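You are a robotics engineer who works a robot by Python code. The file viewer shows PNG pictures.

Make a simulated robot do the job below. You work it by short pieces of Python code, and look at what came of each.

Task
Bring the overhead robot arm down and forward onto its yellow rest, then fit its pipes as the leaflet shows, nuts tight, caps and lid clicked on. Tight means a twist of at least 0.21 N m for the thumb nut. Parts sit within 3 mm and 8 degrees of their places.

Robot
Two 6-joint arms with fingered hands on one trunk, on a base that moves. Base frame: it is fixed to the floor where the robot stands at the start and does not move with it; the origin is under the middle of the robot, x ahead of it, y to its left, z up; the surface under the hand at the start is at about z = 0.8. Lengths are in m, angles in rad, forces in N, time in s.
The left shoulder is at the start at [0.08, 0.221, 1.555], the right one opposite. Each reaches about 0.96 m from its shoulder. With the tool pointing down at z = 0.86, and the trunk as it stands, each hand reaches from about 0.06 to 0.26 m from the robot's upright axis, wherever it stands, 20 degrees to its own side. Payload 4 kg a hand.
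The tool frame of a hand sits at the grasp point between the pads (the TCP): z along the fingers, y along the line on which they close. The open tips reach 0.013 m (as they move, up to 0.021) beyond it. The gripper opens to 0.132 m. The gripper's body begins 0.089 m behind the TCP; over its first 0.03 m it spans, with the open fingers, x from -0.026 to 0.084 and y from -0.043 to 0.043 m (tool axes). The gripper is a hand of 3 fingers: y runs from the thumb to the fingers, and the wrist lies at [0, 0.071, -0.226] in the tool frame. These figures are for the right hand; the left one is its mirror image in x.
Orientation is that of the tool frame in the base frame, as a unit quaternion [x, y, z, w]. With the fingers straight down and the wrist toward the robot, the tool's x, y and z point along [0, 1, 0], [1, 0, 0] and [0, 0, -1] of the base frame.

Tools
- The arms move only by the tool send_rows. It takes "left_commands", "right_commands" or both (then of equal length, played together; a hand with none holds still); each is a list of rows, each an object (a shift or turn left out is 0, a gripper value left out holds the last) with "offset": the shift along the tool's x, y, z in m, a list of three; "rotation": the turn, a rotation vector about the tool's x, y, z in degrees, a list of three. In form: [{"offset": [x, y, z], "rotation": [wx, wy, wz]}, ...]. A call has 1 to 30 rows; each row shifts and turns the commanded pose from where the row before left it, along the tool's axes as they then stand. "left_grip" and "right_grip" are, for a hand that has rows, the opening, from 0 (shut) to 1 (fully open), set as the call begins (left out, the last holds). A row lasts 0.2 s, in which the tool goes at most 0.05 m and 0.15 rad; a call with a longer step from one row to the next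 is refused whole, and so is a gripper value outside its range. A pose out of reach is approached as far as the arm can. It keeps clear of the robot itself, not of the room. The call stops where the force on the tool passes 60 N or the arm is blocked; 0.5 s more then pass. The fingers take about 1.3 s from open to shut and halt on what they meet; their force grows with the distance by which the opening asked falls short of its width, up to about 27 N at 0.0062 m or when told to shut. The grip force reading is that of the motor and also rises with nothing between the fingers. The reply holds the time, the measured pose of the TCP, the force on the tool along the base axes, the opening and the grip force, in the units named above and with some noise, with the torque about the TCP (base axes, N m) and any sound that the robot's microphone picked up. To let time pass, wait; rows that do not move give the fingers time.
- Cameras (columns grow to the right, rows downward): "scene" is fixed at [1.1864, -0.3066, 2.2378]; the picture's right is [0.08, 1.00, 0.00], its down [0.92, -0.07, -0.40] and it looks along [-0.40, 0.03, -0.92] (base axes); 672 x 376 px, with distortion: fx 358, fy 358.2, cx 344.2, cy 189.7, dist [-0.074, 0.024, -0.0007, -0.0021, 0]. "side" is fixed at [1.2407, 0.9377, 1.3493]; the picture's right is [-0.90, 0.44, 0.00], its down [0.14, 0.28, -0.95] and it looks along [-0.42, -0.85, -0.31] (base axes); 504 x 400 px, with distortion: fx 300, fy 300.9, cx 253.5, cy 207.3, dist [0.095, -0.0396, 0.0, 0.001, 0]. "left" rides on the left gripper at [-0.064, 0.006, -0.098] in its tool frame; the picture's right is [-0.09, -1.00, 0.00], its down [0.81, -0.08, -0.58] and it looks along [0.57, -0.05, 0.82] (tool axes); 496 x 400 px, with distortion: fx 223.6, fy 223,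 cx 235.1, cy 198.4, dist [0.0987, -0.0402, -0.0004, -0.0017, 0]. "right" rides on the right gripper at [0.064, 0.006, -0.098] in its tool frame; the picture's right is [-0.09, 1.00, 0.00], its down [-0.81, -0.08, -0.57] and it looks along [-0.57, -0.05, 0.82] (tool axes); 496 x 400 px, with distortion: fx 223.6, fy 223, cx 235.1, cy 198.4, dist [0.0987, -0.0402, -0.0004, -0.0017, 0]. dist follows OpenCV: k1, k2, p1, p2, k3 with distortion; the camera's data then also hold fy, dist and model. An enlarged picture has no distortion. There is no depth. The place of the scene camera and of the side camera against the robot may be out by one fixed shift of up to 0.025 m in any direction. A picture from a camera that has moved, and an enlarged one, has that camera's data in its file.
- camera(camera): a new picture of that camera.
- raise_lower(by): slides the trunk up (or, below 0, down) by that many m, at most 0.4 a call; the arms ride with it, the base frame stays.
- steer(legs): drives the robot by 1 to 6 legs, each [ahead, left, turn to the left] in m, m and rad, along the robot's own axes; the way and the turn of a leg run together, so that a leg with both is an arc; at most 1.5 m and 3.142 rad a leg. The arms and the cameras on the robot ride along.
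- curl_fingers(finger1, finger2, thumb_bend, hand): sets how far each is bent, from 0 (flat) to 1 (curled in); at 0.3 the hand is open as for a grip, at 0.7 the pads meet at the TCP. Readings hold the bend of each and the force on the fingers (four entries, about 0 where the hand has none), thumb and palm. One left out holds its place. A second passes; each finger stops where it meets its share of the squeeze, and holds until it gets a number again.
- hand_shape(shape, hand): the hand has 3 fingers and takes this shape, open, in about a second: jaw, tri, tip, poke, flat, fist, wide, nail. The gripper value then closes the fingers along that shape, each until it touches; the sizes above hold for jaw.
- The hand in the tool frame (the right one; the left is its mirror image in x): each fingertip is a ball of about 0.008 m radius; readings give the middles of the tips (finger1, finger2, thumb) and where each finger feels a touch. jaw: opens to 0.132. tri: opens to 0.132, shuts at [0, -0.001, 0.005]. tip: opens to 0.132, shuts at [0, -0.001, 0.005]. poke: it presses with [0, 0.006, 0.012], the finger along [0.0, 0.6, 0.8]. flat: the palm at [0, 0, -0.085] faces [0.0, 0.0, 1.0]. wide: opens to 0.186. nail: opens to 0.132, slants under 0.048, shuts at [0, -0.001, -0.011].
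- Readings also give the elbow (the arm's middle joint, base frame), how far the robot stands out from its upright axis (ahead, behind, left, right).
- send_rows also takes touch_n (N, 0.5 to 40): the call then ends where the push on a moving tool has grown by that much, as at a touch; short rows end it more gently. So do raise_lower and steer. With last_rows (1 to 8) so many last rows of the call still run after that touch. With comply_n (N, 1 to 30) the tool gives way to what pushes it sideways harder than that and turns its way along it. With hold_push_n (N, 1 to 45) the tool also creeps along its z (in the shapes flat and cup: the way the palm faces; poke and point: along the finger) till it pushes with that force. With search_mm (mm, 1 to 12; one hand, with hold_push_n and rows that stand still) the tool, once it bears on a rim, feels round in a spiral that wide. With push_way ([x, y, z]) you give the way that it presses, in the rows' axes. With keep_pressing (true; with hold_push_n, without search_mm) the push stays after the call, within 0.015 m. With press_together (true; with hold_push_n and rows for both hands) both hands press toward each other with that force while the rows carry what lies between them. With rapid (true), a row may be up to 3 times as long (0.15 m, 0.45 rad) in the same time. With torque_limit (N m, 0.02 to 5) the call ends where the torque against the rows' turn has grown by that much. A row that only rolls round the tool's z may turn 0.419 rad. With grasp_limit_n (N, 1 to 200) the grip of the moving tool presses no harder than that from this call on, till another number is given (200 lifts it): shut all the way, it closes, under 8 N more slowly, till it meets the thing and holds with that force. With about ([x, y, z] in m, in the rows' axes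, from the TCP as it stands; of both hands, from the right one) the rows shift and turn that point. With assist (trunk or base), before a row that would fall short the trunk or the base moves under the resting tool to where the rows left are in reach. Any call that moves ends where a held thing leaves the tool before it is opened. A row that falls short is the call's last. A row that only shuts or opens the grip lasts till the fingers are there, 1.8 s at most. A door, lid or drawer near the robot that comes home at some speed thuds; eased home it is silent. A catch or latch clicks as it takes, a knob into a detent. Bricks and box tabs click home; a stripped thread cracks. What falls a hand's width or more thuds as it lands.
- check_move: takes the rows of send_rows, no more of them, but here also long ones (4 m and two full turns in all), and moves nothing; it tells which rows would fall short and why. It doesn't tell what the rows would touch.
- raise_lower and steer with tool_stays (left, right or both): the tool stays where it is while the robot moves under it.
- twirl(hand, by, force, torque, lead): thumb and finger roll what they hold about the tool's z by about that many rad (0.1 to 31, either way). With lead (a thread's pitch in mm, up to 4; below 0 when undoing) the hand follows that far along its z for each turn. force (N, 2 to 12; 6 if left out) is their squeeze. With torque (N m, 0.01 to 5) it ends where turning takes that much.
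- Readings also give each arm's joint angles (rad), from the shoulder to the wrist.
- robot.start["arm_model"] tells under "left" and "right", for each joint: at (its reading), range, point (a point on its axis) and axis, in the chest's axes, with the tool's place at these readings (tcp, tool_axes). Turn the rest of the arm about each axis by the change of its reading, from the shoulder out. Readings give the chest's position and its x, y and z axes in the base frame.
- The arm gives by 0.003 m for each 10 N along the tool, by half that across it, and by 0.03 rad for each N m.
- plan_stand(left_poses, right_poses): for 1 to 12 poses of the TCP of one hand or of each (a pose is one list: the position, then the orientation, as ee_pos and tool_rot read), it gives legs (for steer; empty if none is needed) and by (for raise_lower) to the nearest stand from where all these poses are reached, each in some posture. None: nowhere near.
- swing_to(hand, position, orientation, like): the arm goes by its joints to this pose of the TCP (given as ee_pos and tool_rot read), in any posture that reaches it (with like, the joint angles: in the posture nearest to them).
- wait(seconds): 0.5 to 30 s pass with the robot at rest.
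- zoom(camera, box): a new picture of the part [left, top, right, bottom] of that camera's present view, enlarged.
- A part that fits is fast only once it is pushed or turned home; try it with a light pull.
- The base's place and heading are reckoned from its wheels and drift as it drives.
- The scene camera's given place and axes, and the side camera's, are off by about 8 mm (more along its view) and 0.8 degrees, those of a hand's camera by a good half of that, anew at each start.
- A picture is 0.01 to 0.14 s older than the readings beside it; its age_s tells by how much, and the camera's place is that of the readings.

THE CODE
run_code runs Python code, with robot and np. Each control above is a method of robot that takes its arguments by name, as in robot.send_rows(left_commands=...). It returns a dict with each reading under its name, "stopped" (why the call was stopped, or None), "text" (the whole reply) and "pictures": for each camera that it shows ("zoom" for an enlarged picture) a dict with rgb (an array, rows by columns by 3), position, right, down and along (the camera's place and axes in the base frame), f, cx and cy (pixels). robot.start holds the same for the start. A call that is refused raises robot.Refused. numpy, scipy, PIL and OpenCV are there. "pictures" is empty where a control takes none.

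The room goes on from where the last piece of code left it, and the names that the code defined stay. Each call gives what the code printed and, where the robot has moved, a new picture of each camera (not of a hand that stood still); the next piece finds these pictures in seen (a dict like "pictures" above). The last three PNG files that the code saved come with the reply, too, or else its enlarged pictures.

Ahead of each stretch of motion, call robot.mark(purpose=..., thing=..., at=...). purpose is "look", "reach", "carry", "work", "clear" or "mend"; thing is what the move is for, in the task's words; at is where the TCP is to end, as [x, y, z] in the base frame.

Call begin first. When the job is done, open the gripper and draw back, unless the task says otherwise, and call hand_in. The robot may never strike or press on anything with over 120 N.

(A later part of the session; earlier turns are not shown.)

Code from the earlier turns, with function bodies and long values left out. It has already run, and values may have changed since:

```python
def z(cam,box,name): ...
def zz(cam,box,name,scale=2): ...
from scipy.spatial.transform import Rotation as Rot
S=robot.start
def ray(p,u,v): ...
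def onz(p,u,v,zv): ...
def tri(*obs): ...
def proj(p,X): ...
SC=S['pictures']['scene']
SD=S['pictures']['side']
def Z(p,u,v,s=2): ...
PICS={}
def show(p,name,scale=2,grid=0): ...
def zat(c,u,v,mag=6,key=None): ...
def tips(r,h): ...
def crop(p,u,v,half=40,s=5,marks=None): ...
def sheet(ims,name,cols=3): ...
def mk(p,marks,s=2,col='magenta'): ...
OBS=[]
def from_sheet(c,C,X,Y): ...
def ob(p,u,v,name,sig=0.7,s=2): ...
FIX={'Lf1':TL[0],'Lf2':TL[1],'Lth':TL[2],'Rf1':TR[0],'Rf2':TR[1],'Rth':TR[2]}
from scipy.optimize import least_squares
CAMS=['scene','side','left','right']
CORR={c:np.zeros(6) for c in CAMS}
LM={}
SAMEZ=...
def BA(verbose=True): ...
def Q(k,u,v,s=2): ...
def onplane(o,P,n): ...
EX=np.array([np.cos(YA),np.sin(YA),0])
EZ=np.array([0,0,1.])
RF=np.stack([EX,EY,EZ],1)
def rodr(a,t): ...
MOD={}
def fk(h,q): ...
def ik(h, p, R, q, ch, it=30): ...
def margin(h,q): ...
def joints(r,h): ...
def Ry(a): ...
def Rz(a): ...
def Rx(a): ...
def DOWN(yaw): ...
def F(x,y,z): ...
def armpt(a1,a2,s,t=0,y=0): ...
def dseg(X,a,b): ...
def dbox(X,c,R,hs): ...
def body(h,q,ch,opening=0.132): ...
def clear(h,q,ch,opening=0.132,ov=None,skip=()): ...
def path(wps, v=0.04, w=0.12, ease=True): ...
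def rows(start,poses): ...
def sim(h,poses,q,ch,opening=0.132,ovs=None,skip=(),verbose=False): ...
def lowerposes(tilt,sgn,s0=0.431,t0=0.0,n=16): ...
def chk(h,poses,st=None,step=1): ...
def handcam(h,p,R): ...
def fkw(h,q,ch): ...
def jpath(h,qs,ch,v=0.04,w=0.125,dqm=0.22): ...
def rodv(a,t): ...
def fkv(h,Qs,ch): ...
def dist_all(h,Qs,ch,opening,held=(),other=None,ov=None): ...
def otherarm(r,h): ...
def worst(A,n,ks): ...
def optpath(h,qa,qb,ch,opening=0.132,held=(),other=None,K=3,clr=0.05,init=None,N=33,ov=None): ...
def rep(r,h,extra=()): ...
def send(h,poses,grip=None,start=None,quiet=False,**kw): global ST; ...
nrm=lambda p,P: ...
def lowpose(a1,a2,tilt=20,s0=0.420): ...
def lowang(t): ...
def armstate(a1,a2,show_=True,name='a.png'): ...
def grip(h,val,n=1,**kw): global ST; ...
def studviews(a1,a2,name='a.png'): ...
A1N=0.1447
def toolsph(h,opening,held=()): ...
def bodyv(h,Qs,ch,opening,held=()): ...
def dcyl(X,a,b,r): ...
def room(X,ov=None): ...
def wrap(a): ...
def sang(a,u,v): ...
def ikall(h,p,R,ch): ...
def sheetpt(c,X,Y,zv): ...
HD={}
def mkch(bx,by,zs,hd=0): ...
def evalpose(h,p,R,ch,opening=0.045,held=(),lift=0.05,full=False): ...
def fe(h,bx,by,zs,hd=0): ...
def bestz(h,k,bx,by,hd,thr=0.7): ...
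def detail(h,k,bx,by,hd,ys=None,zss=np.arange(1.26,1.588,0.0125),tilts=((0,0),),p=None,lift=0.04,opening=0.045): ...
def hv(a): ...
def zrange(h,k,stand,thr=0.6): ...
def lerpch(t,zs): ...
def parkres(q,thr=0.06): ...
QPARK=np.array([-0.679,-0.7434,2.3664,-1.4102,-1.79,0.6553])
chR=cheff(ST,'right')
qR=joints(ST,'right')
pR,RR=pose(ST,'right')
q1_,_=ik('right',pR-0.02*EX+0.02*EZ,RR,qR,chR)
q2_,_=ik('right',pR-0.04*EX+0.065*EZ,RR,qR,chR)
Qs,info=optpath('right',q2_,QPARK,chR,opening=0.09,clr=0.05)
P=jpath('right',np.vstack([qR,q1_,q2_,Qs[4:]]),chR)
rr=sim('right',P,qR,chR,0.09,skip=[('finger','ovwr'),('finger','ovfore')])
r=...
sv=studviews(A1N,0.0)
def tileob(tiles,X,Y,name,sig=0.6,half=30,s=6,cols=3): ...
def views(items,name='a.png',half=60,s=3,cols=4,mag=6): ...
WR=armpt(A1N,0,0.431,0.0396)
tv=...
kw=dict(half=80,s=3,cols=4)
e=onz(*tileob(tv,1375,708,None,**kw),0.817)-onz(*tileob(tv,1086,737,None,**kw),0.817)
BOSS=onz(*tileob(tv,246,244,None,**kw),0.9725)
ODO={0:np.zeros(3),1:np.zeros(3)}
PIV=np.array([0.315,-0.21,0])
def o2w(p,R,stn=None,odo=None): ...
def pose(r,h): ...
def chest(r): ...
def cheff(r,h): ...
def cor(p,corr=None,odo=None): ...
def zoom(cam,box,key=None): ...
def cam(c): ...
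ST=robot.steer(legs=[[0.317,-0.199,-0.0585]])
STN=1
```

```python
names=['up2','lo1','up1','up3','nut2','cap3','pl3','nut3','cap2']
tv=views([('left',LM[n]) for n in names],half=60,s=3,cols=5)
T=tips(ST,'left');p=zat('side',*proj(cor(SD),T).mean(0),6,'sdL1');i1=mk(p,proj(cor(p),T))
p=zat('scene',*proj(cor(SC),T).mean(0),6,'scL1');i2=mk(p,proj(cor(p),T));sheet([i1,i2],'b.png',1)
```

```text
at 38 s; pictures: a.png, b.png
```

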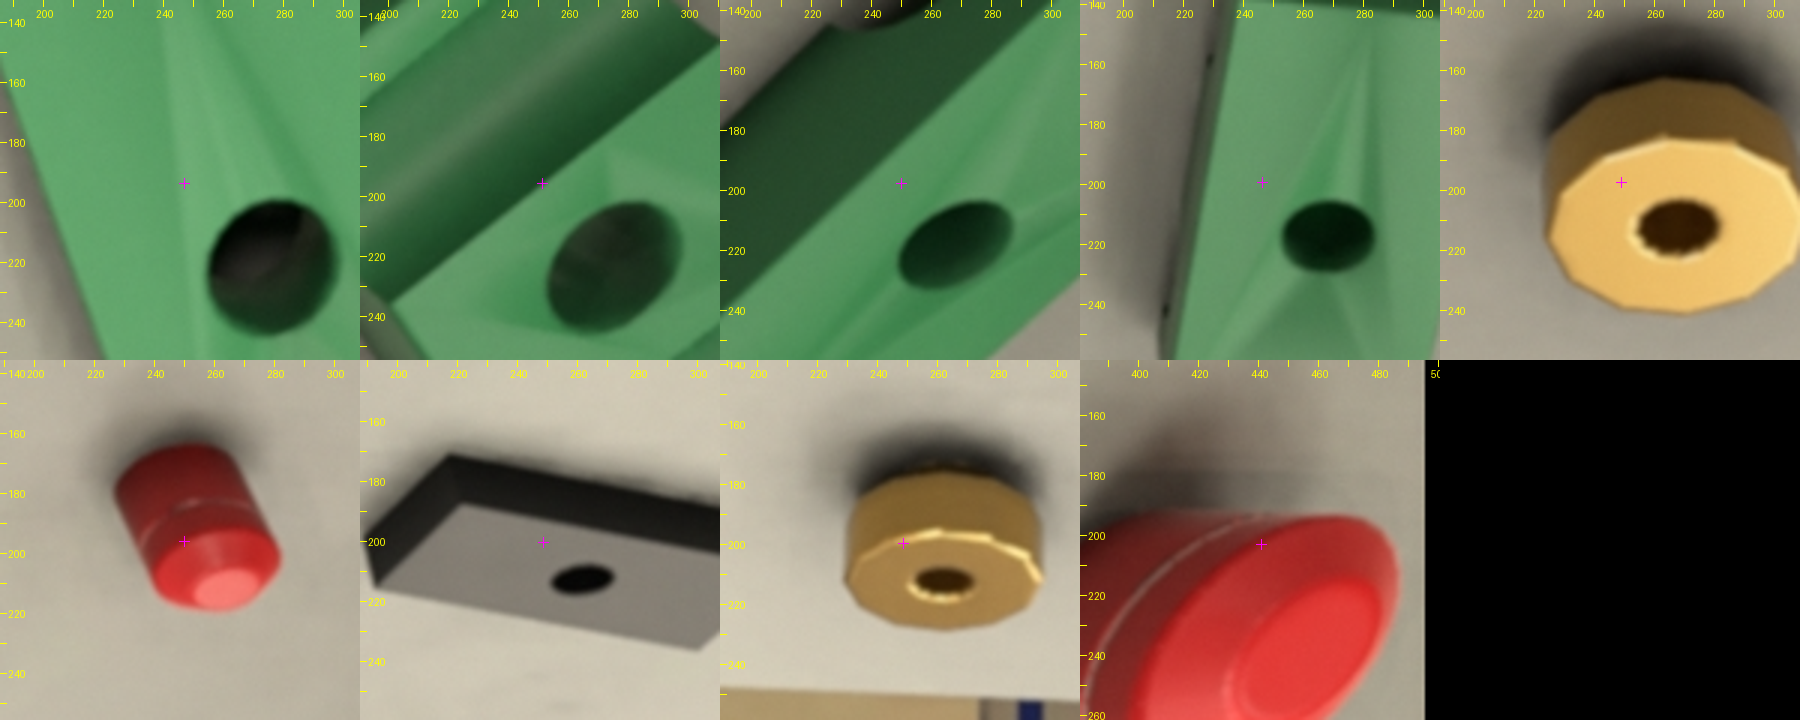

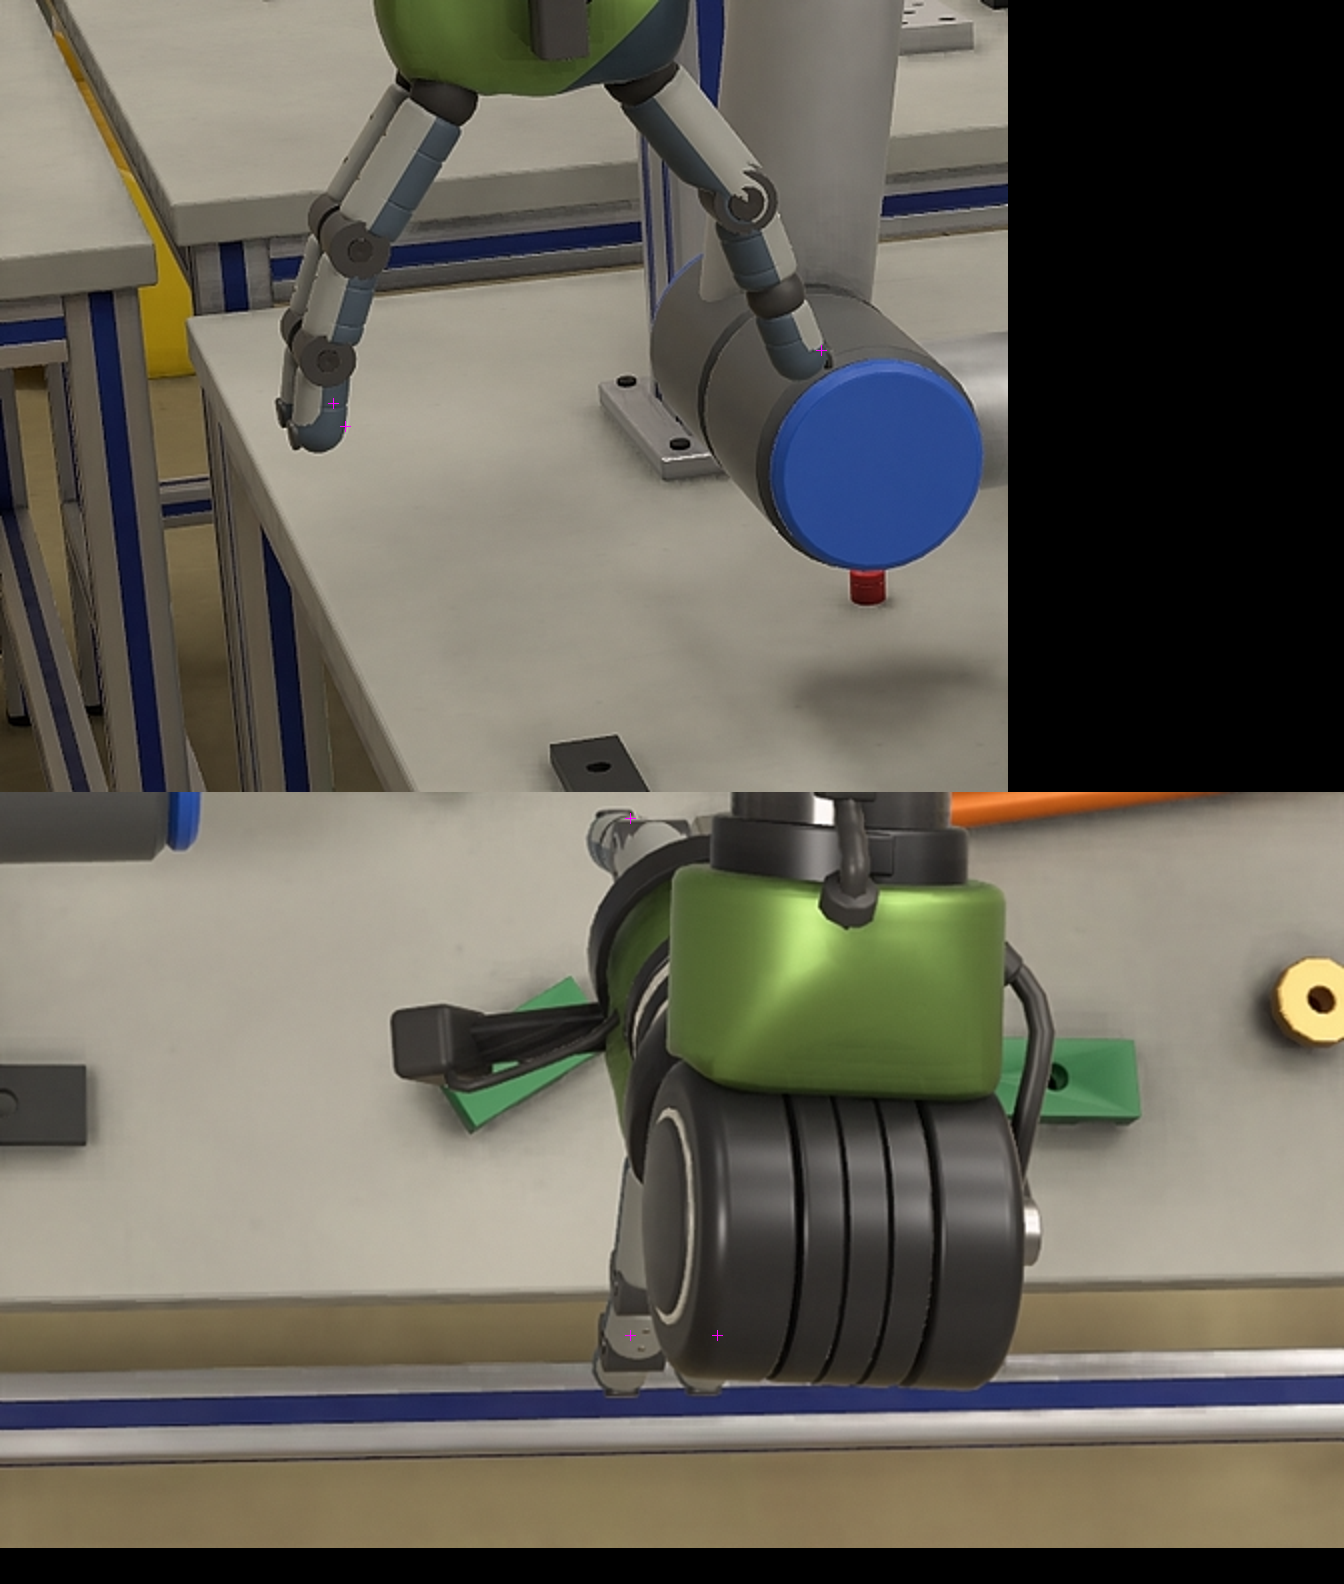

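```python
print(np.array([t[0]['position'] for t in tv]).std(0),np.array([t[0]['along'] for t in tv]).std(0))
kw=dict(half=60,s=3,cols=5)
for (X,Y),n in zip([(273,267),(614,267),(956,245),(1328,236),(1677,228),(226,589),(583,579),(944,582),(1306,655)],names):tileob(tv,X,Y,n,1.5,**kw)
FIXO={k:(v,0) for k,v in FIX.items()}
Todo=np.array(ST['left_ee_pos'])+np.array(ST['left_fingertips'])@Rot.from_quat(ST['left_tool_rot']).as_matrix().T
FIXO['L1f2']=(Todo[1],1);FIXO['L1th']=(Todo[2],1);FIXO['L1f1']=(Todo[0],1)
ob(PICS['sdL1'],320,428,'L1f2',2);ob(PICS['sdL1'],799,354,'L1th',2);ob(PICS['scL1'],620,1362-792,'L1f1',2.5)
def BA(verbose=True):
    names=sorted({o[3] for o in OBS if o[3] not in FIXO});stn=sorted(k for k in ODO if k);n0=24+3*len(stn)
    x0=[CORR[c] for c in CAMS]+[ODO[k] for k in stn]
    for n in names:
        if n not in LM:
            oo=[(cor(o[0]),o[1],o[2]) for o in OBS if o[3]==n];LM[n]=tri(*oo)[0] if len(oo)>1 else onz(*oo[0],0.81)
        x0.append(LM[n])
    x0=np.concatenate(x0)
    # precompute
    pre=[]
    for p,u,v,n,s in OBS:
        R=np.stack([p['right'],p['down'],p['along']],1);U,_,Vt=np.linalg.svd(R);R=U@Vt
        d=R.T@ray({**p,'right':R[:,0],'down':R[:,1],'along':R[:,2]},u,v)[1]
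        pre.append((CAMS.index(p['cam']),p.get('stn',0) if p['cam'] in('left','right') else 0,np.array(p['position'],float),R,d[:2]/d[2],p['f']/s))
    ci=np.array([a[0] for a in pre]);si=np.array([a[1] for a in pre]);P=np.array([a[2] for a in pre]);Rs=np.array([a[3] for a in pre]);xy=np.array([a[4] for a in pre]);wt=np.array([a[5] for a in pre])
    def unpack(x):
        od={0:np.zeros(3),**{k:x[24+3*i:27+3*i] for i,k in enumerate(stn)}}
        return x[:24].reshape(4,6),od,{**{k:o2w(v,np.eye(3),s_,od)[0] for k,(v,s_) in FIXO.items()},**{n:x[n0+3*i:n0+3+3*i] for i,n in enumerate(names)}}
    def f(x):
        C,od,L=unpack(x);D=np.array([od[k] for k in range(len(od))])[si];Rr=rodv(np.array([0,0,1.]),D[:,2])
        Pw=np.einsum('nij,nj->ni',Rr,P-PIV)+PIV+np.c_[D[:,:2],np.zeros(len(D))];Rw=Rr@Rs
        Pw=Pw+np.einsum('nij,nj->ni',Rw,C[ci,:3]);Rw=Rw@Rot.from_rotvec(C[:,3:]).as_matrix()[ci]
        c=np.einsum('nji,nj->ni',Rw,np.array([L[o[3]] for o in OBS])-Pw);r=list(((c[:,:2]/c[:,2:]-xy)*wt[:,None]).ravel())
        for i,c_ in enumerate(CAMS):
            st,sr=(0.02,0.012) if i<2 else (0.004,0.007);r+=list(C[i,:3]/st)+list(C[i,3:]/sr)
        for k in stn:r+=list(od[k]/0.02)
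        for g in SAMEZ:
            zs=np.array([L[n][2] for n in g if n in L]);r+=list((zs-zs.mean())/0.0002)
        return np.array(r)
    s=least_squares(f,x0,loss='soft_l1',x_scale=0.01)
    C,od,L=unpack(s.x);CORR.update({c:C[i] for i,c in enumerate(CAMS)});ODO.update(od);LM.update({n:L[n] for n in names})
    if verbose:
        r=f(s.x)
        for i,o in enumerate(OBS):
            if np.abs(r[2*i:2*i+2]).max()>1.5: print(i,o[0]['cam'],o[3],r[2*i:2*i+2]*o[4])
        print('rms',np.sqrt(np.mean(r**2)));print(CORR,ODO)
    return s
s=BA();print({k:LM[k] for k in('lo1','T1','T2','T3','pl1','cin')})
```

```text
[0. 0. 0.] [0. 0. 0.]
43 left cap3 [-0.6994  1.2454]
rms 0.42528795526928337
{'scene': array([-0.0009, -0.0041,  0.0208, -0.0142,  0.0082,  0.0012]), 'side': array([ 0.0105,  0.0106,  0.0004, -0.0111,  0.0009,  0.0028]), 'left': array([ 0.0013, -0.0003, -0.0067,  0.0101, -0.002 ,  0.0037]), 'right': array([ 0.0018,  0.0049,  0.0039,  0.0041,  0.0022, -0.0014])} {0: array([0., 0., 0.]), 1: array([ 0.0067, -0.0057,  0.0008])}
{'lo1': array([ 0.789 , -0.0684,  0.8174]), 'T1': array([ 0.4902, -0.2152,  1.0351]), 'T2': array([ 0.59  , -0.221 ,  1.0351]), 'T3': array([ 0.6902, -0.227 ,  1.0351]), 'pl1': array([ 0.4598, -0.0044,  0.8094]), 'cin': array([ 0.5311, -0.6083,  0.8044])}
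at 38 s; pictures: none, as the robot has not moved
```

```python
STUD=[LM['T1'].copy(),LM['T2'].copy(),LM['T3'].copy()];ZT=0.8012;ZPAD=0.971
def iknear(h,p,R,ch,q=None,branch=-1):
    c=[x for x in ikall(h,p,R,ch) if branch==0 or x[4]*branch>0]
    if not c: raise ValueError('no ik')
    x=min(c,key=lambda x:np.abs(x-q).sum()) if q is not None else max(c,key=lambda x:margin(h,x).min())
    x,e=ik(h,p,R,x,ch);assert e<3e-4,e
    return x
def plan(h,p,R,up=0.0,down=0.04,opening=None,held=(),clr=0.04,r=None,ch=None,q0=None,K=3,qb=None,inits=(None,),v=0.04,w=0.13,updir=None,quiet=False):
    r=r or ST;ch=ch or cheff(r,h);q0=joints(r,h) if q0 is None else q0;opening=r[h+'_width'] if opening is None else opening
    p0,R0=fkw(h,q0,ch);qa=[q0]
    for t in(0.5,1.0):
        if up:qa.append(ik(h,p0+up*t*(EZ if updir is None else updir),R0,qa[-1],ch)[0])
    qe=[iknear(h,p,R,ch,qb)]
    for t in(0.5,1.0):
        if down:qe.insert(0,ik(h,p+down*t*EZ,R,qe[0],ch)[0])
    oth=otherarm(r,h);best=None
    for init in inits:
        Qs,info=optpath(h,qa[-1],qe[0],ch,opening,held,oth,K=K,clr=clr,init=init)
        if best is None or info['cost']<best[1]['cost']:best=(Qs,info)
    Qs,info=best
    Qall=np.vstack([np.array(qa),Qs[(3 if up else 1):(-3 if down else -1)],np.array(qe)])
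    P=jpath(h,Qall,ch,v=v,w=w);P[-1]=(np.array(p,float),R)
    q=q0;qs=[]
    for a_ in P:q=ik(h,*a_,q,ch)[0];qs.append(q)
    qs=np.array(qs);A,n,ks,x,_=dist_all(h,qs,ch,opening,held,oth);mg=np.array([margin(h,x_) for x_ in qs]).min(0)
    if not quiet:print('rows',len(P),'len',info['len'],'free',info['clear'],'all',worst(A,n,ks),'margin',mg.round(2),'|j6|min',np.abs(qs[:,4]).min().round(2),'qend',qs[-1].round(2),'zmax',x[:,2].max().round(3))
    return P,qs
HD['lo1']=137.0
tgt=np.r_[LM['lo1'][:2],0.85];Rg=DOWN(HD['lo1']+90)
P,qs=plan('left',tgt,Rg,opening=0.09,down=0.03)
print(np.array([p[0] for p in P]))
HELD=[((x_,0,0.005),0.015) for x_ in(-0.018,0,0.018)]
Rp=DOWN(176.65)
P_,qs_=plan('left',STUD[2]+[0,0,0.025],Rp,up=0.03,down=0.015,opening=0.026,held=HELD,q0=qs[-1])
print(np.array([p[0] for p in P_]))
print(chk('left',P[1::2]+[P[-1]]+P_[1::2]))
```

```text
rows 20 len 0.245 free (0.041, 32, 'finger', 'ovel') all (0.036, 19, 'finger', 'table') margin [1.58 1.13 0.31 2.13 0.08 1.28] |j6|min 1.09 qend [-0.29 -0.    1.28 -0.73 -1.09 -1.69] zmax 1.009
[[ 0.9642 -0.076   1.0094]
 [ 0.961  -0.0763  0.9932]
 [ 0.9568 -0.0765  0.9786]
 [ 0.9515 -0.0769  0.9655]
 [ 0.945  -0.0772  0.9539]
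 [ 0.9372 -0.0774  0.9438]
 [ 0.9277 -0.0773  0.9354]
 [ 0.9166 -0.0769  0.9284]
 [ 0.9043 -0.0763  0.9225]
 [ 0.8923 -0.0755  0.917 ]
 [ 0.8808 -0.0748  0.9116]
 [ 0.8697 -0.074   0.9064]
 [ 0.8585 -0.0732  0.9015]
 [ 0.8471 -0.0724  0.8968]
 [ 0.835  -0.0717  0.8921]
 [ 0.8224 -0.071   0.8878]
 [ 0.8094 -0.0701  0.884 ]
 [ 0.7937 -0.0683  0.8807]
 [ 0.789  -0.0683  0.8654]
 [ 0.789  -0.0684  0.85  ]]
rows 11 len 0.305 free (0.021, 40, 'held', 'stud') all (0.006, 10, 'held', 'stud') margin [1.11 0.98 0.41 2.15 0.53 0.56] |j6|min 1.14 qend [-0.75 -0.17  2.08 -0.46 -1.38 -2.42] zmax 1.091
[[ 0.7891 -0.0683  0.8708]
 [ 0.7815 -0.0807  0.9041]
 [ 0.7695 -0.0968  0.9362]
 [ 0.7569 -0.114   0.9674]
 [ 0.7459 -0.1331  0.998 ]
 [ 0.7376 -0.1523  1.0295]
 [ 0.7295 -0.1712  1.0612]
 [ 0.7177 -0.192   1.0886]
 [ 0.7041 -0.2109  1.0908]
 [ 0.6901 -0.2269  1.0752]
 [ 0.6902 -0.227   1.0601]]
every row is in reach
at 38 s; pictures: scene, side
```

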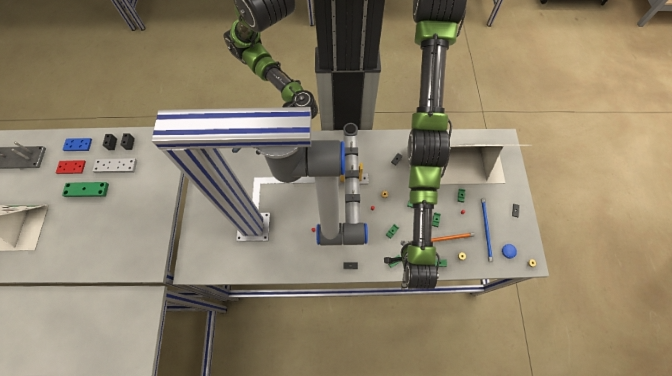

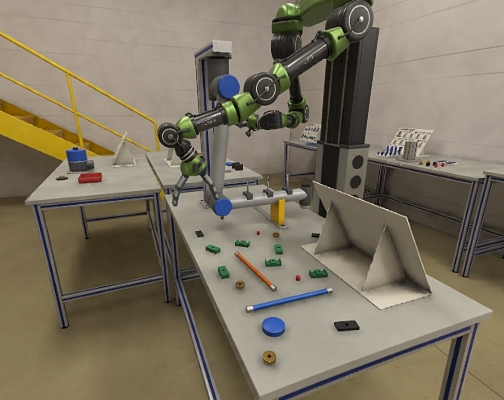

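```python
robot.mark(purpose='reach',thing='lower clamp half',at=[float(tgt[0]),float(tgt[1]),0.815])
r=send('left',P,grip=0.36);print(r['left_fingertips'])
def boxpts(c,hd,L=0.056,W=0.026,H=0.016):
    a,b=hv(hd),hv(hd+90);return np.array([c+sx*L/2*a+sy*W/2*b-dz*EZ for dz in(0,H) for sx,sy in((1,1),(1,-1),(-1,-1),(-1,1))])
def partview(c,hd,name='a.png',mag=3,H=0.016,key=None):
    C=cor(cam('left'));p=zat('left',*proj(C,c)[0],mag,key);mk(p,proj(cor(p),np.vstack([c,boxpts(c,hd,H=H)]))).save(name);return p
p=partview(LM['lo1'],HD['lo1'])
```

```text
t 43.4 stop: None | left [ 0.7874 -0.0667  0.8483] F [0.9, 0.1, -0.4] M [0.0, 0.01, 0.0] w 0.047 gf 0.0 | left joints allow a turn about the tool's z of: [0.873, -5.236]
   err [-1.6507  1.6576 -1.7   ] mm [-0.0227  0.2553 -0.0233] deg; chest [0.3097, -0.2094, 1.5861]
[[-0.0123, 0.0309, 0.0058], [0.0124, 0.0311, 0.0052], [0.0002, -0.033, 0.0033]]
at 43 s; pictures: scene, left, side, a.png
```

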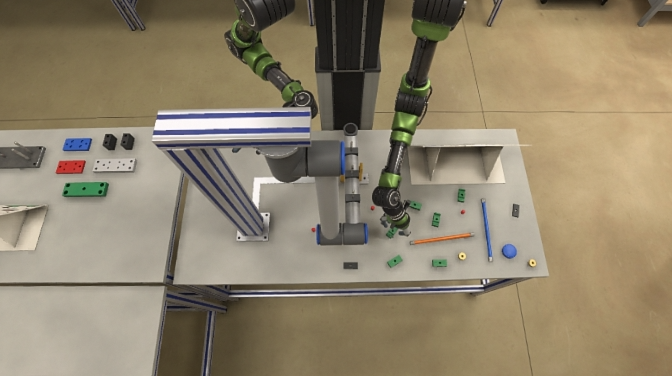

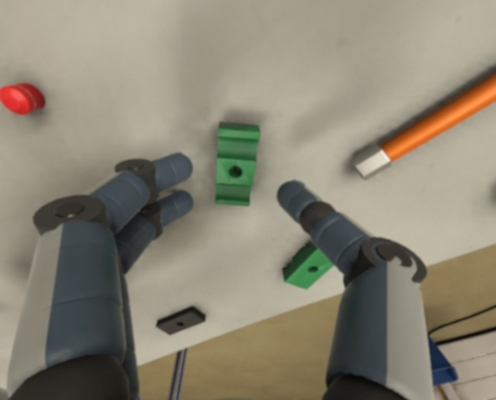

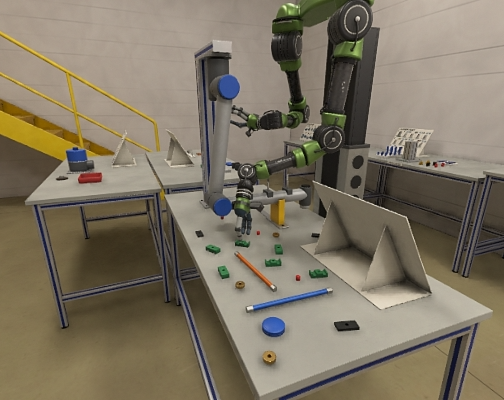

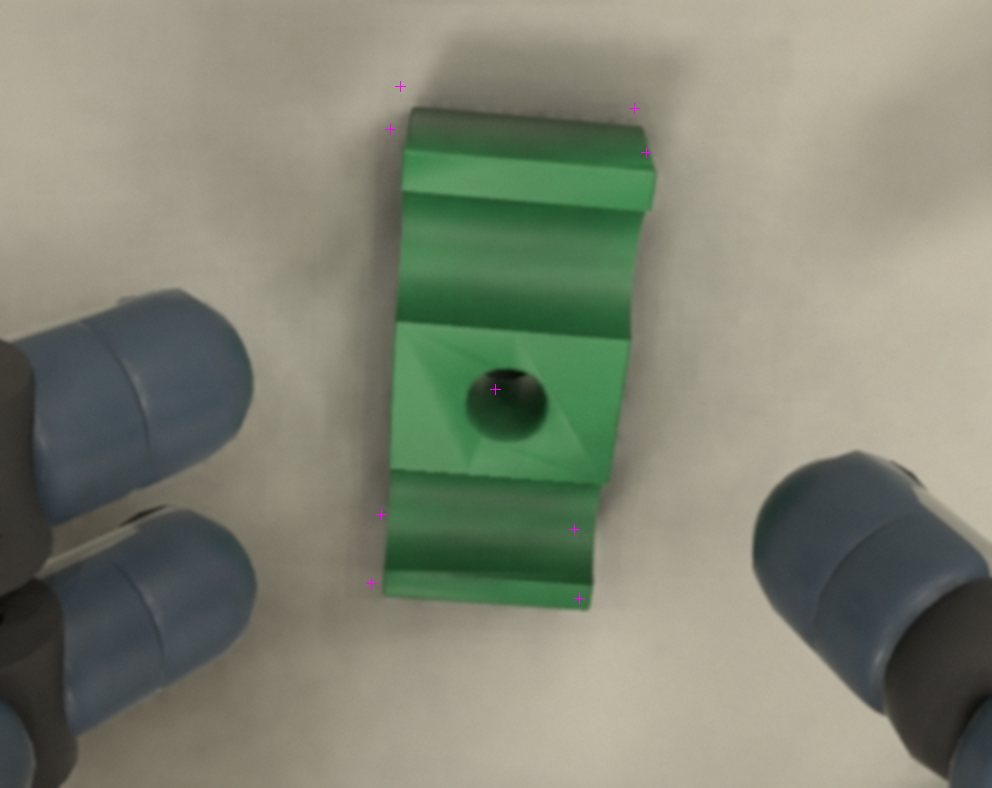

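```python
PICS['h1']=p;ob(p,507,405,'lo1',1.5)
names=['cap2','up2','pl2'];tv=views([('left',LM[n]) for n in names],half=80,s=3,cols=3,mag=5)
T=tips(ST,'left');p=zat('side',*proj(cor(SD),T).mean(0),6,'sdL2');i1=mk(p,proj(cor(p),T))
p=zat('scene',*proj(cor(SC),T).mean(0),6,'scL2');i2=mk(p,proj(cor(p),T));sheet([i1,i2],'b.png',1)
print(proj(cor(PICS['h1']),T)*2+.5)
```

```text
[[164.9973 343.5054]
 [174.8323 571.7084]
 [837.6384 528.4676]]
at 43 s; pictures: a.png, b.png
```

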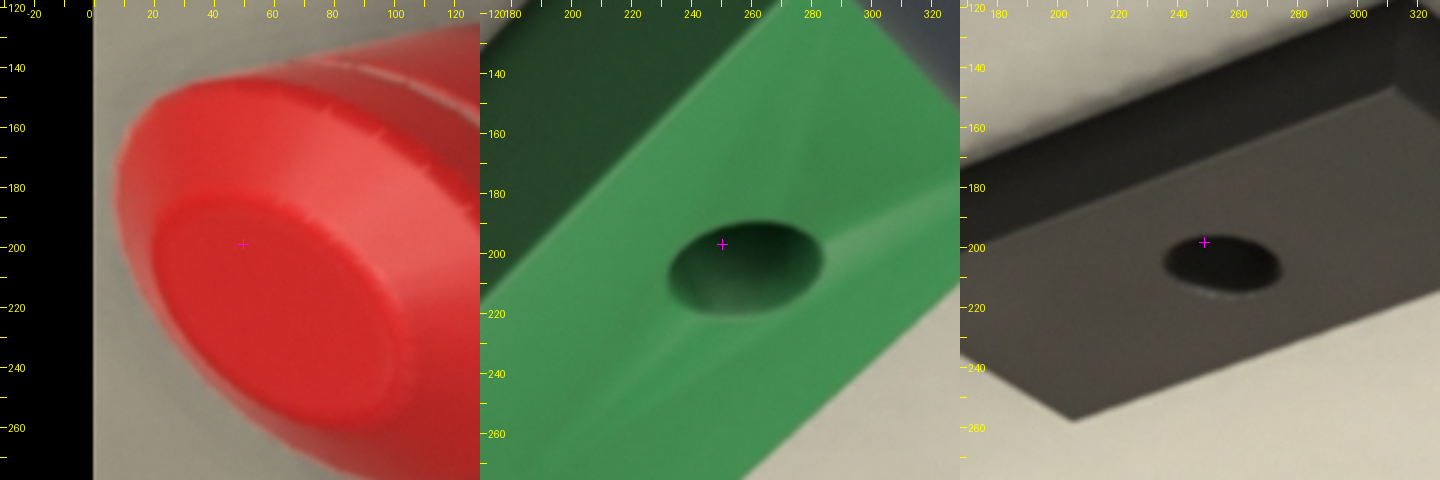

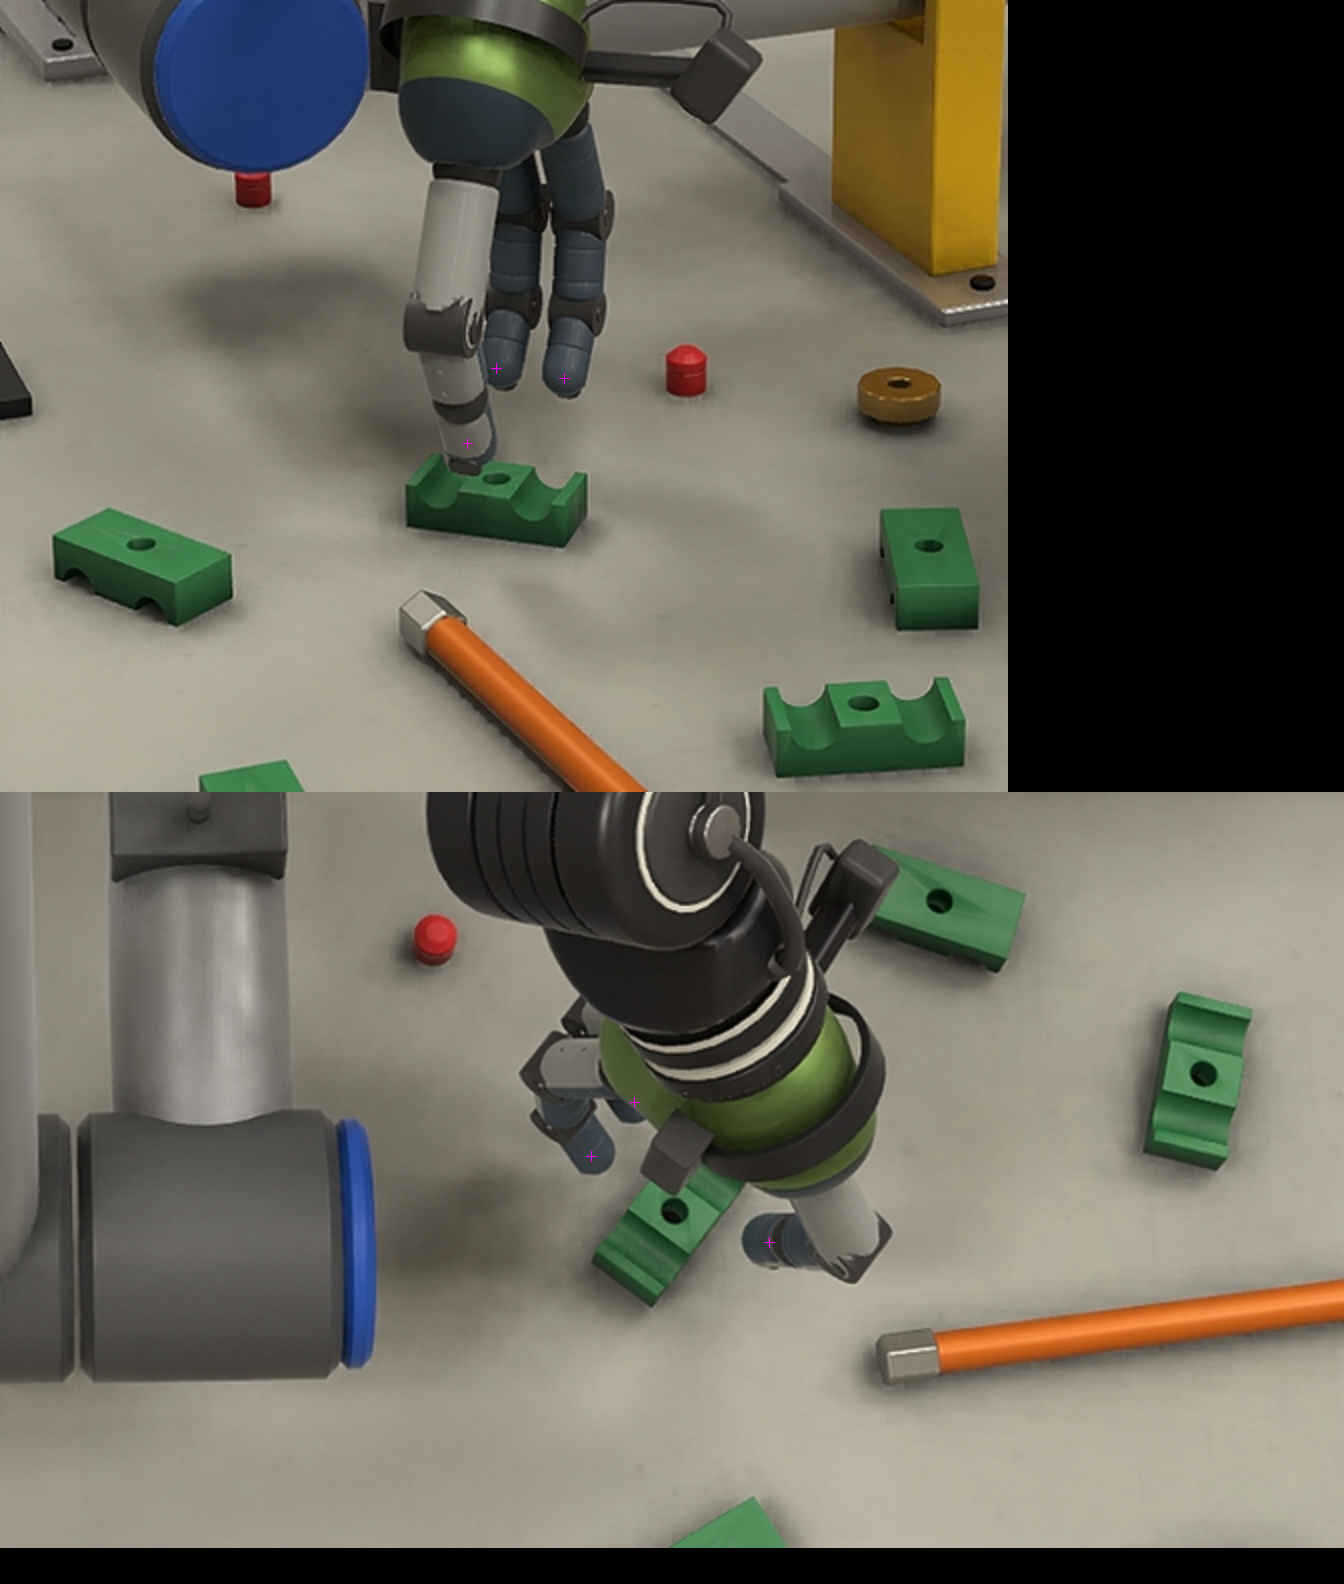

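```python
kw=dict(half=80,s=3,cols=3)
for (X,Y),n in zip([(275,308),(746,270),(1222,264)],names):tileob(tv,X,Y,n,2 if n=='cap2' else 1.3,**kw)
def fixtips(tag):
    T=np.array(ST['left_ee_pos'])+np.array(ST['left_fingertips'])@Rot.from_quat(ST['left_tool_rot']).as_matrix().T
    for i,n in enumerate(('f1','f2','th')):FIXO[tag+n]=(T[i],STN)
fixtips('L2')
for k,u,v,n,sg in[('sdL2',565,376,'L2f1',1.5),('sdL2',501,366,'L2f2',1.5),('sdL2',470,441,'L2th',2),('scL2',592,359,'L2f2',1.5),('scL2',767,447,'L2th',1.5),('h1',170,372,'L2f1',5),('h1',182,583,'L2f2',5),('h1',840,540,'L2th',5)]:ob(PICS[k],u,v,n,sg)
s=BA();print({k:LM[k] for k in('lo1','T1','T2','T3')})
```

```text
36 scene Lth [3.4123 0.755 ]
43 left cap3 [-0.4372  1.5485]
103 left L2f1 [ 0.3561 -8.7718]
rms 0.4896145656563906
{'scene': array([-0.0009, -0.0045,  0.0234, -0.0145,  0.0084,  0.0014]), 'side': array([ 0.0108,  0.0113,  0.003 , -0.0107,  0.0009,  0.0031]), 'left': array([ 0.0004, -0.0016, -0.0059,  0.0086, -0.0015,  0.0051]), 'right': array([ 0.0018,  0.0049,  0.0039,  0.005 ,  0.0024, -0.0027])} {0: array([0., 0., 0.]), 1: array([ 0.0052, -0.0056,  0.0007])}
{'lo1': array([ 0.7887, -0.0685,  0.8174]), 'T1': array([ 0.4904, -0.215 ,  1.0348]), 'T2': array([ 0.59  , -0.2208,  1.0347]), 'T3': array([ 0.6899, -0.2268,  1.0347])}
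at 43 s; pictures: none, as the robot has not moved
```

```python
def line(h,p,R=None,step=0.012,start=None,lat_first=False):
    p0,R0=start or pose(ST,h);R=R0 if R is None else R;p=np.array(p,float)
    ang=Rot.from_matrix(R0.T@R).as_rotvec();n=max(1,int(np.ceil(max(np.linalg.norm(p-p0)/step,np.linalg.norm(ang)/0.1))))
    out=[]
    for k in range(1,n+1):
        t=k/n;tl=min(1,2*t) if lat_first else t
        out.append((np.r_[(p0+(p-p0)*tl)[:2],p0[2]+(p[2]-p0[2])*t],R0@Rot.from_rotvec(ang*tl).as_matrix()))
    return out
g=np.r_[LM['lo1'][:2],0.8165]
r=send('left',line('left',g,DOWN(HD['lo1']+90),lat_first=True),touch_n=4)
if not r['stopped']:
    r=grip('left',0.0)
    print(pose(ST,'left')[0]-g)
    p=partview(LM['lo1'],HD['lo1'],key='g1')
```

```text
t 45.2 stop: None | left [ 0.7892 -0.0689  0.8189] F [-0.5, -0.4, 0.1] M [0.03, 0.01, -0.03] w 0.047 gf 0.1 | left joints allow a turn about the tool's z of: [0.873, -5.236]
   err [ 0.5139 -0.3842  2.4   ] mm [ 0.0227 -0.2553 -0.0322] deg; chest [0.3096, -0.2094, 1.5861]
t 46.8 stop: None | left [ 0.7896 -0.0688  0.8204] F [-0.7, 0.4, 1.3] M [-0.09, 0.0, 0.0] w 0.0235 gf 24.9 ('finger forces', [14.3, 13.5, 0.1, 0.0, 25.1, 0.0]) ('fingertips', [[-0.0113, 0.0199, 0.0056], [0.0124, 0.0156, 0.0037], [0.0004, -0.0158, 0.0007]]) | left joints allow a turn about the tool's z of: [0.873, -5.236]
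[ 0.0009 -0.0003  0.0039]
at 47 s; pictures: scene, left, side, a.png
```

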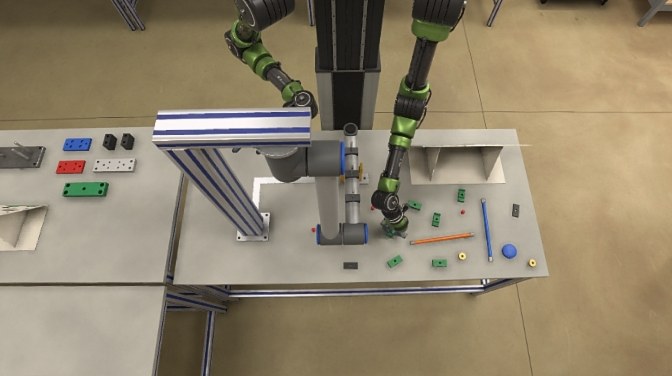

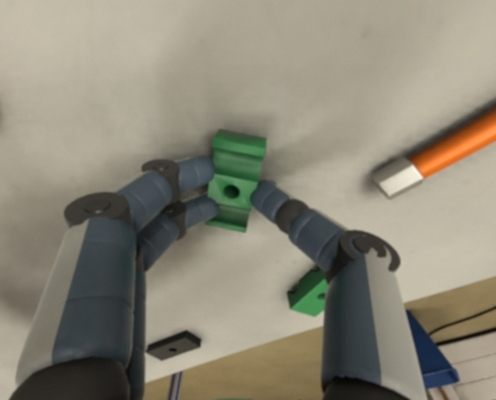

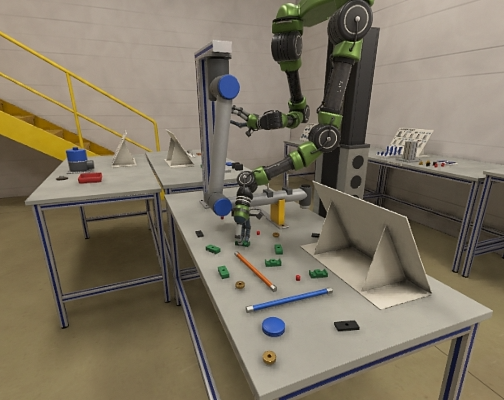

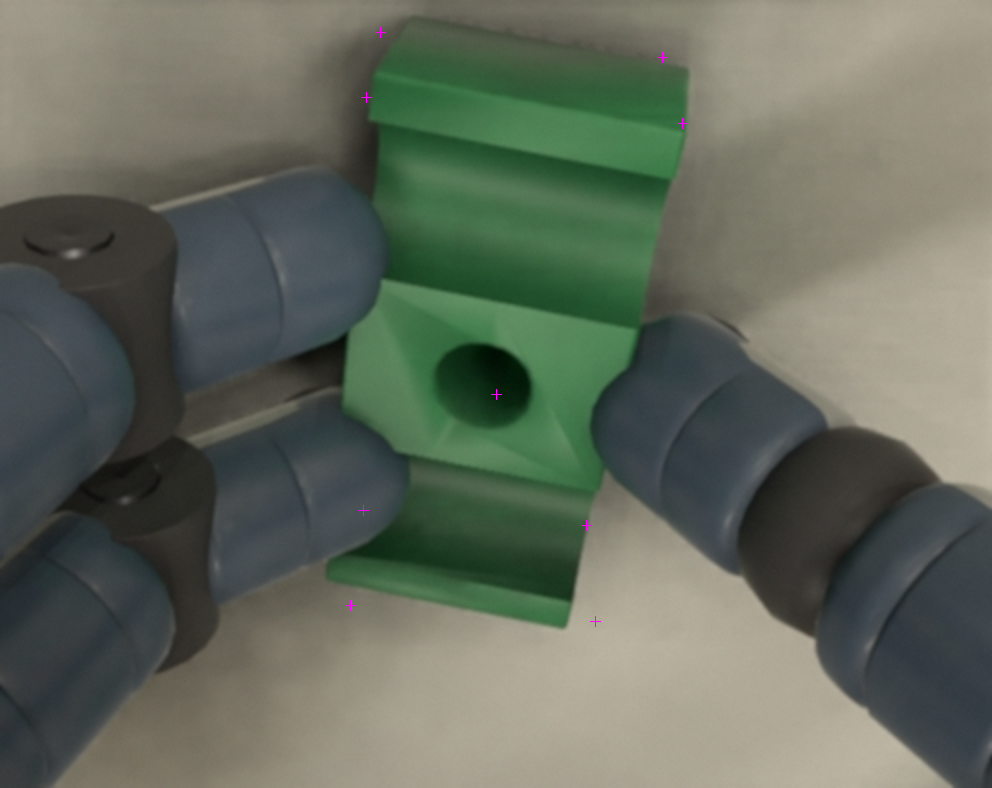

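```python
def campose(p):
    R=np.stack([p['right'],p['down'],p['along']],1);U,_,Vt=np.linalg.svd(R);return np.array(p['position'],float),U@Vt
# camera-in-tool from the start (tool axes given precisely by the arm model)
T_CAM={}
for h in('left','right'):
    pc,Rc=campose(S['pictures'][h]);Rt=chest(S)[1]@MOD[h]['R'];Rq=Rot.from_quat(S[h+'_tool_rot']).as_matrix()
    print(np.degrees(Rot.from_matrix(Rt@Rq.T).as_rotvec()),Rq.T@(pc-S[h+'_ee_pos']),(Rq.T@Rc).T)
    T_CAM[h]=(Rq.T@(pc-S[h+'_ee_pos']),Rq.T@Rc)
def tcp_of(p):
    pc,Rc=campose(p);t,Rr=T_CAM[p['cam']];R=Rc@Rr.T;return o2w(pc-R@t,R,p.get('stn',0))
for k in('h1','g1'):
    p,R=tcp_of(PICS[k]);print(k,p,np.degrees(Rot.from_matrix(R@DOWN(227).T).as_rotvec()))
p,R=tcp_of(cam('left'));print('now',p,np.degrees(Rot.from_matrix(R@DOWN(227).T).as_rotvec()),pose(ST,'left')[0])
print(ST['text'])
```

```text
[ 0.081  -0.3634 -0.0057] [-0.0636  0.0063 -0.0978] [[-0.0929 -0.9957  0.0029]
 [ 0.8129 -0.0775 -0.5772]
 [ 0.5749 -0.0512  0.8166]]
[ 0.0753 -0.2243 -0.0057] [ 0.0659  0.0063 -0.0994] [[-0.0938  0.9956  0.0004]
 [-0.8148 -0.0765 -0.5747]
 [-0.5721 -0.0542  0.8184]]
h1 [ 0.7869 -0.0668  0.8496] [0.1854 0.2544 0.0526]
g1 [ 0.7895 -0.0676  0.8197] [ 0.183  -0.3487  0.0722]
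now [ 0.7895 -0.0676  0.8197] [ 0.183  -0.3487  0.0722] [ 0.7896 -0.0688  0.8204]
time: 46.8
left_ee_pos: [0.7845, -0.0635, 0.8204]
left_tool_rot: [0.93, -0.367, 0.002, 0.0]
left_contact_force: [-0.7, 0.4, 1.3]
left_mean force: [-0.06, -0.05, 0.4]
left_moment: [-0.09, 0.0, 0.0]
left_width: 0.0235
left_grasp_force: 24.9
left_shape: jaw
left_bend: [0.63, 0.65, 0.63]
left_finger forces: [14.3, 13.5, 0.1, 0.0, 25.1, 0.0]
left_fingertips: [[-0.0113, 0.0199, 0.0056], [0.0124, 0.0156, 0.0037], [0.0004, -0.0158, 0.0007]]
left_touch: [[-0.0111, 0.0145, 0.0047], [0.0149, 0.0149, 0.012], [-0.0001, -0.0115, 0.0024]]
left_joint angles: [-0.291, 0.045, 0.0, 1.124, -0.777, -1.007, -1.593]
left_elbow: [0.4533, -0.0132, 1.2135]
right_ee_pos: [0.6251, -0.5421, 1.2829]
right_tool_rot: [0.356, 0.491, 0.01, 0.795]
right_contact_force: [-0.5, 1.1, -0.4]
right_mean force: [0.05, 0.1, -0.04]
right_moment: [0.02, -0.01, -0.01]
right_width: 0.0901
right_grasp_force: 0.0
right_shape: jaw
right_bend: [0.43, 0.43, 0.43]
right_finger forces: [0.0, 0.0, 0.0, 0.0, 0.0, 0.1]
right_fingertips: [[0.0119, 0.0517, 0.0063], [-0.0118, 0.0523, 0.0061], [0.0001, -0.0539, 0.0043]]
right_joint angles: [-0.693, -0.74, 0.0, 2.361, -1.41, -1.805, 0.656]
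right_elbow: [0.1956, -0.5681, 1.2844]
left joints allow a turn about the tool's z of: [0.873, -5.236]
trunk travel left (down, up): [-0.839, 0.001]
robot x, y, heading: [0.3078, -0.2112, -0.057]
stands out: [0.515, 0.29, 0.309, 0.444]
chest position: [0.3093, -0.2094, 1.5861]
chest axes: [[0.9983, -0.0588, -0.0007], [0.0588, 0.9983, 0.0005], [0.0007, -0.0006, 1.0]]
at 47 s; pictures: none, as the robot has not moved
```

```python
for i in range(4):
    r=robot.camera(camera='left');p=r['pictures']['left'];p['cam']='left';p['stn']=1
    print(r['time'],r.get('left_ee_pos'),r.get('left_tool_rot'),p['position'],p['along'],r.get('left_joint angles'))
print(r['text'])
print(seen['left']['position'],seen['left']['along'],seen['left']['age_s'])
```

```text
Traceback (most recent call last):
  File "code51", line 4, in <module>
    print(r['time'],r.get('left_ee_pos'),r.get('left_tool_rot'),p['position'],p['along'],r.get('left_joint angles'))
          ~^^^^^^^^
KeyError: 'time'
at 47 s; pictures: none, as the robot has not moved
```

```python
print(r.keys(),r['text'])
for p in (r['pictures']['left'],seen['left'],PICS['g1']):print(p['position'],p['along'],p['right'],p['age_s'])
print(ST['pictures'].keys())
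Rq=Rot.from_quat(ST['left_tool_rot']).as_matrix();print(Rq.T@(p['position']-ST['left_ee_pos']))
Rq=Rot.from_quat(ST['right_tool_rot']).as_matrix();pr=cam('right');print(Rq.T@(pr['position']-ST['right_ee_pos']),(Rq.T@campose(pr)[1]).T)
```

```text
dict_keys(['stopped', 'text', 'taken', 'pictures']) taken
[ 0.7329 -0.0239  0.9173] [ 0.4606 -0.3518 -0.8149] [0.6106 0.7919 0.0033] 0.105
[ 0.7329 -0.0239  0.9173] [ 0.4606 -0.3518 -0.8149] [0.6106 0.7919 0.0033] 0.105
[ 0.7329 -0.0239  0.9173] [ 0.4606 -0.3518 -0.8149] [0.6106 0.7919 0.0033] 0.105
dict_keys([])
[-0.0644  0.0062 -0.0971]
[ 0.0656  0.007  -0.0989] [[-0.0921  0.9958  0.0008]
 [-0.8141 -0.0748 -0.5759]
 [-0.5733 -0.0537  0.8176]]
at 47 s; pictures: none, as the robot has not moved
```

```python
TC=[]
def upd(h='left'):
    # running mean of the camera's place in the tool frame; returns the camera-based TCP pose
    p=cam(h);pc,Rc=campose(p);Rq=Rot.from_quat(ST[h+'_tool_rot']).as_matrix()
    TC.append((h,ST['time'],Rq.T@(pc-ST[h+'_ee_pos']),Rq.T@Rc))
    L=list({t[1]:t for t in TC if t[0]==h}.values())
    T_CAM[h]=(np.mean([t[2] for t in L],0),Rot.from_matrix(np.array([t[3] for t in L])).mean().as_matrix())
    return tcp_of(p)
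for h in('left','right'):TC.append((h,0.0,*T_CAM[h]))
upd('left');upd('right')
robot.mark(purpose='mend',thing='lower clamp half',at=[0.7887,-0.0685,0.815])
r=grip('left',0.36)
print(upd());p=partview(LM['lo1'],HD['lo1'],key='g2')
```

```text
t 48.0 stop: None | left [ 0.7891 -0.0685  0.8182] F [1.3, 0.3, -0.2] M [0.0, 0.0, -0.01] w 0.0465 gf 0.0 ('finger forces', [0.0, 0.0, 0.1, 0.1, 0.1, 0.0]) ('fingertips', [[-0.0111, 0.0317, 0.0054], [0.0125, 0.0321, 0.0059], [-0.0001, -0.0331, 0.0044]]) | left joints allow a turn about the tool's z of: [0.873, -5.236]
(array([ 0.7891, -0.0684,  0.8195]), array([[ 0.7305, -0.683 ,  0.0032],
       [-0.683 , -0.7305,  0.0014],
       [ 0.0014, -0.0032, -1.    ]]))
at 48 s; pictures: scene, left, side, a.png
```

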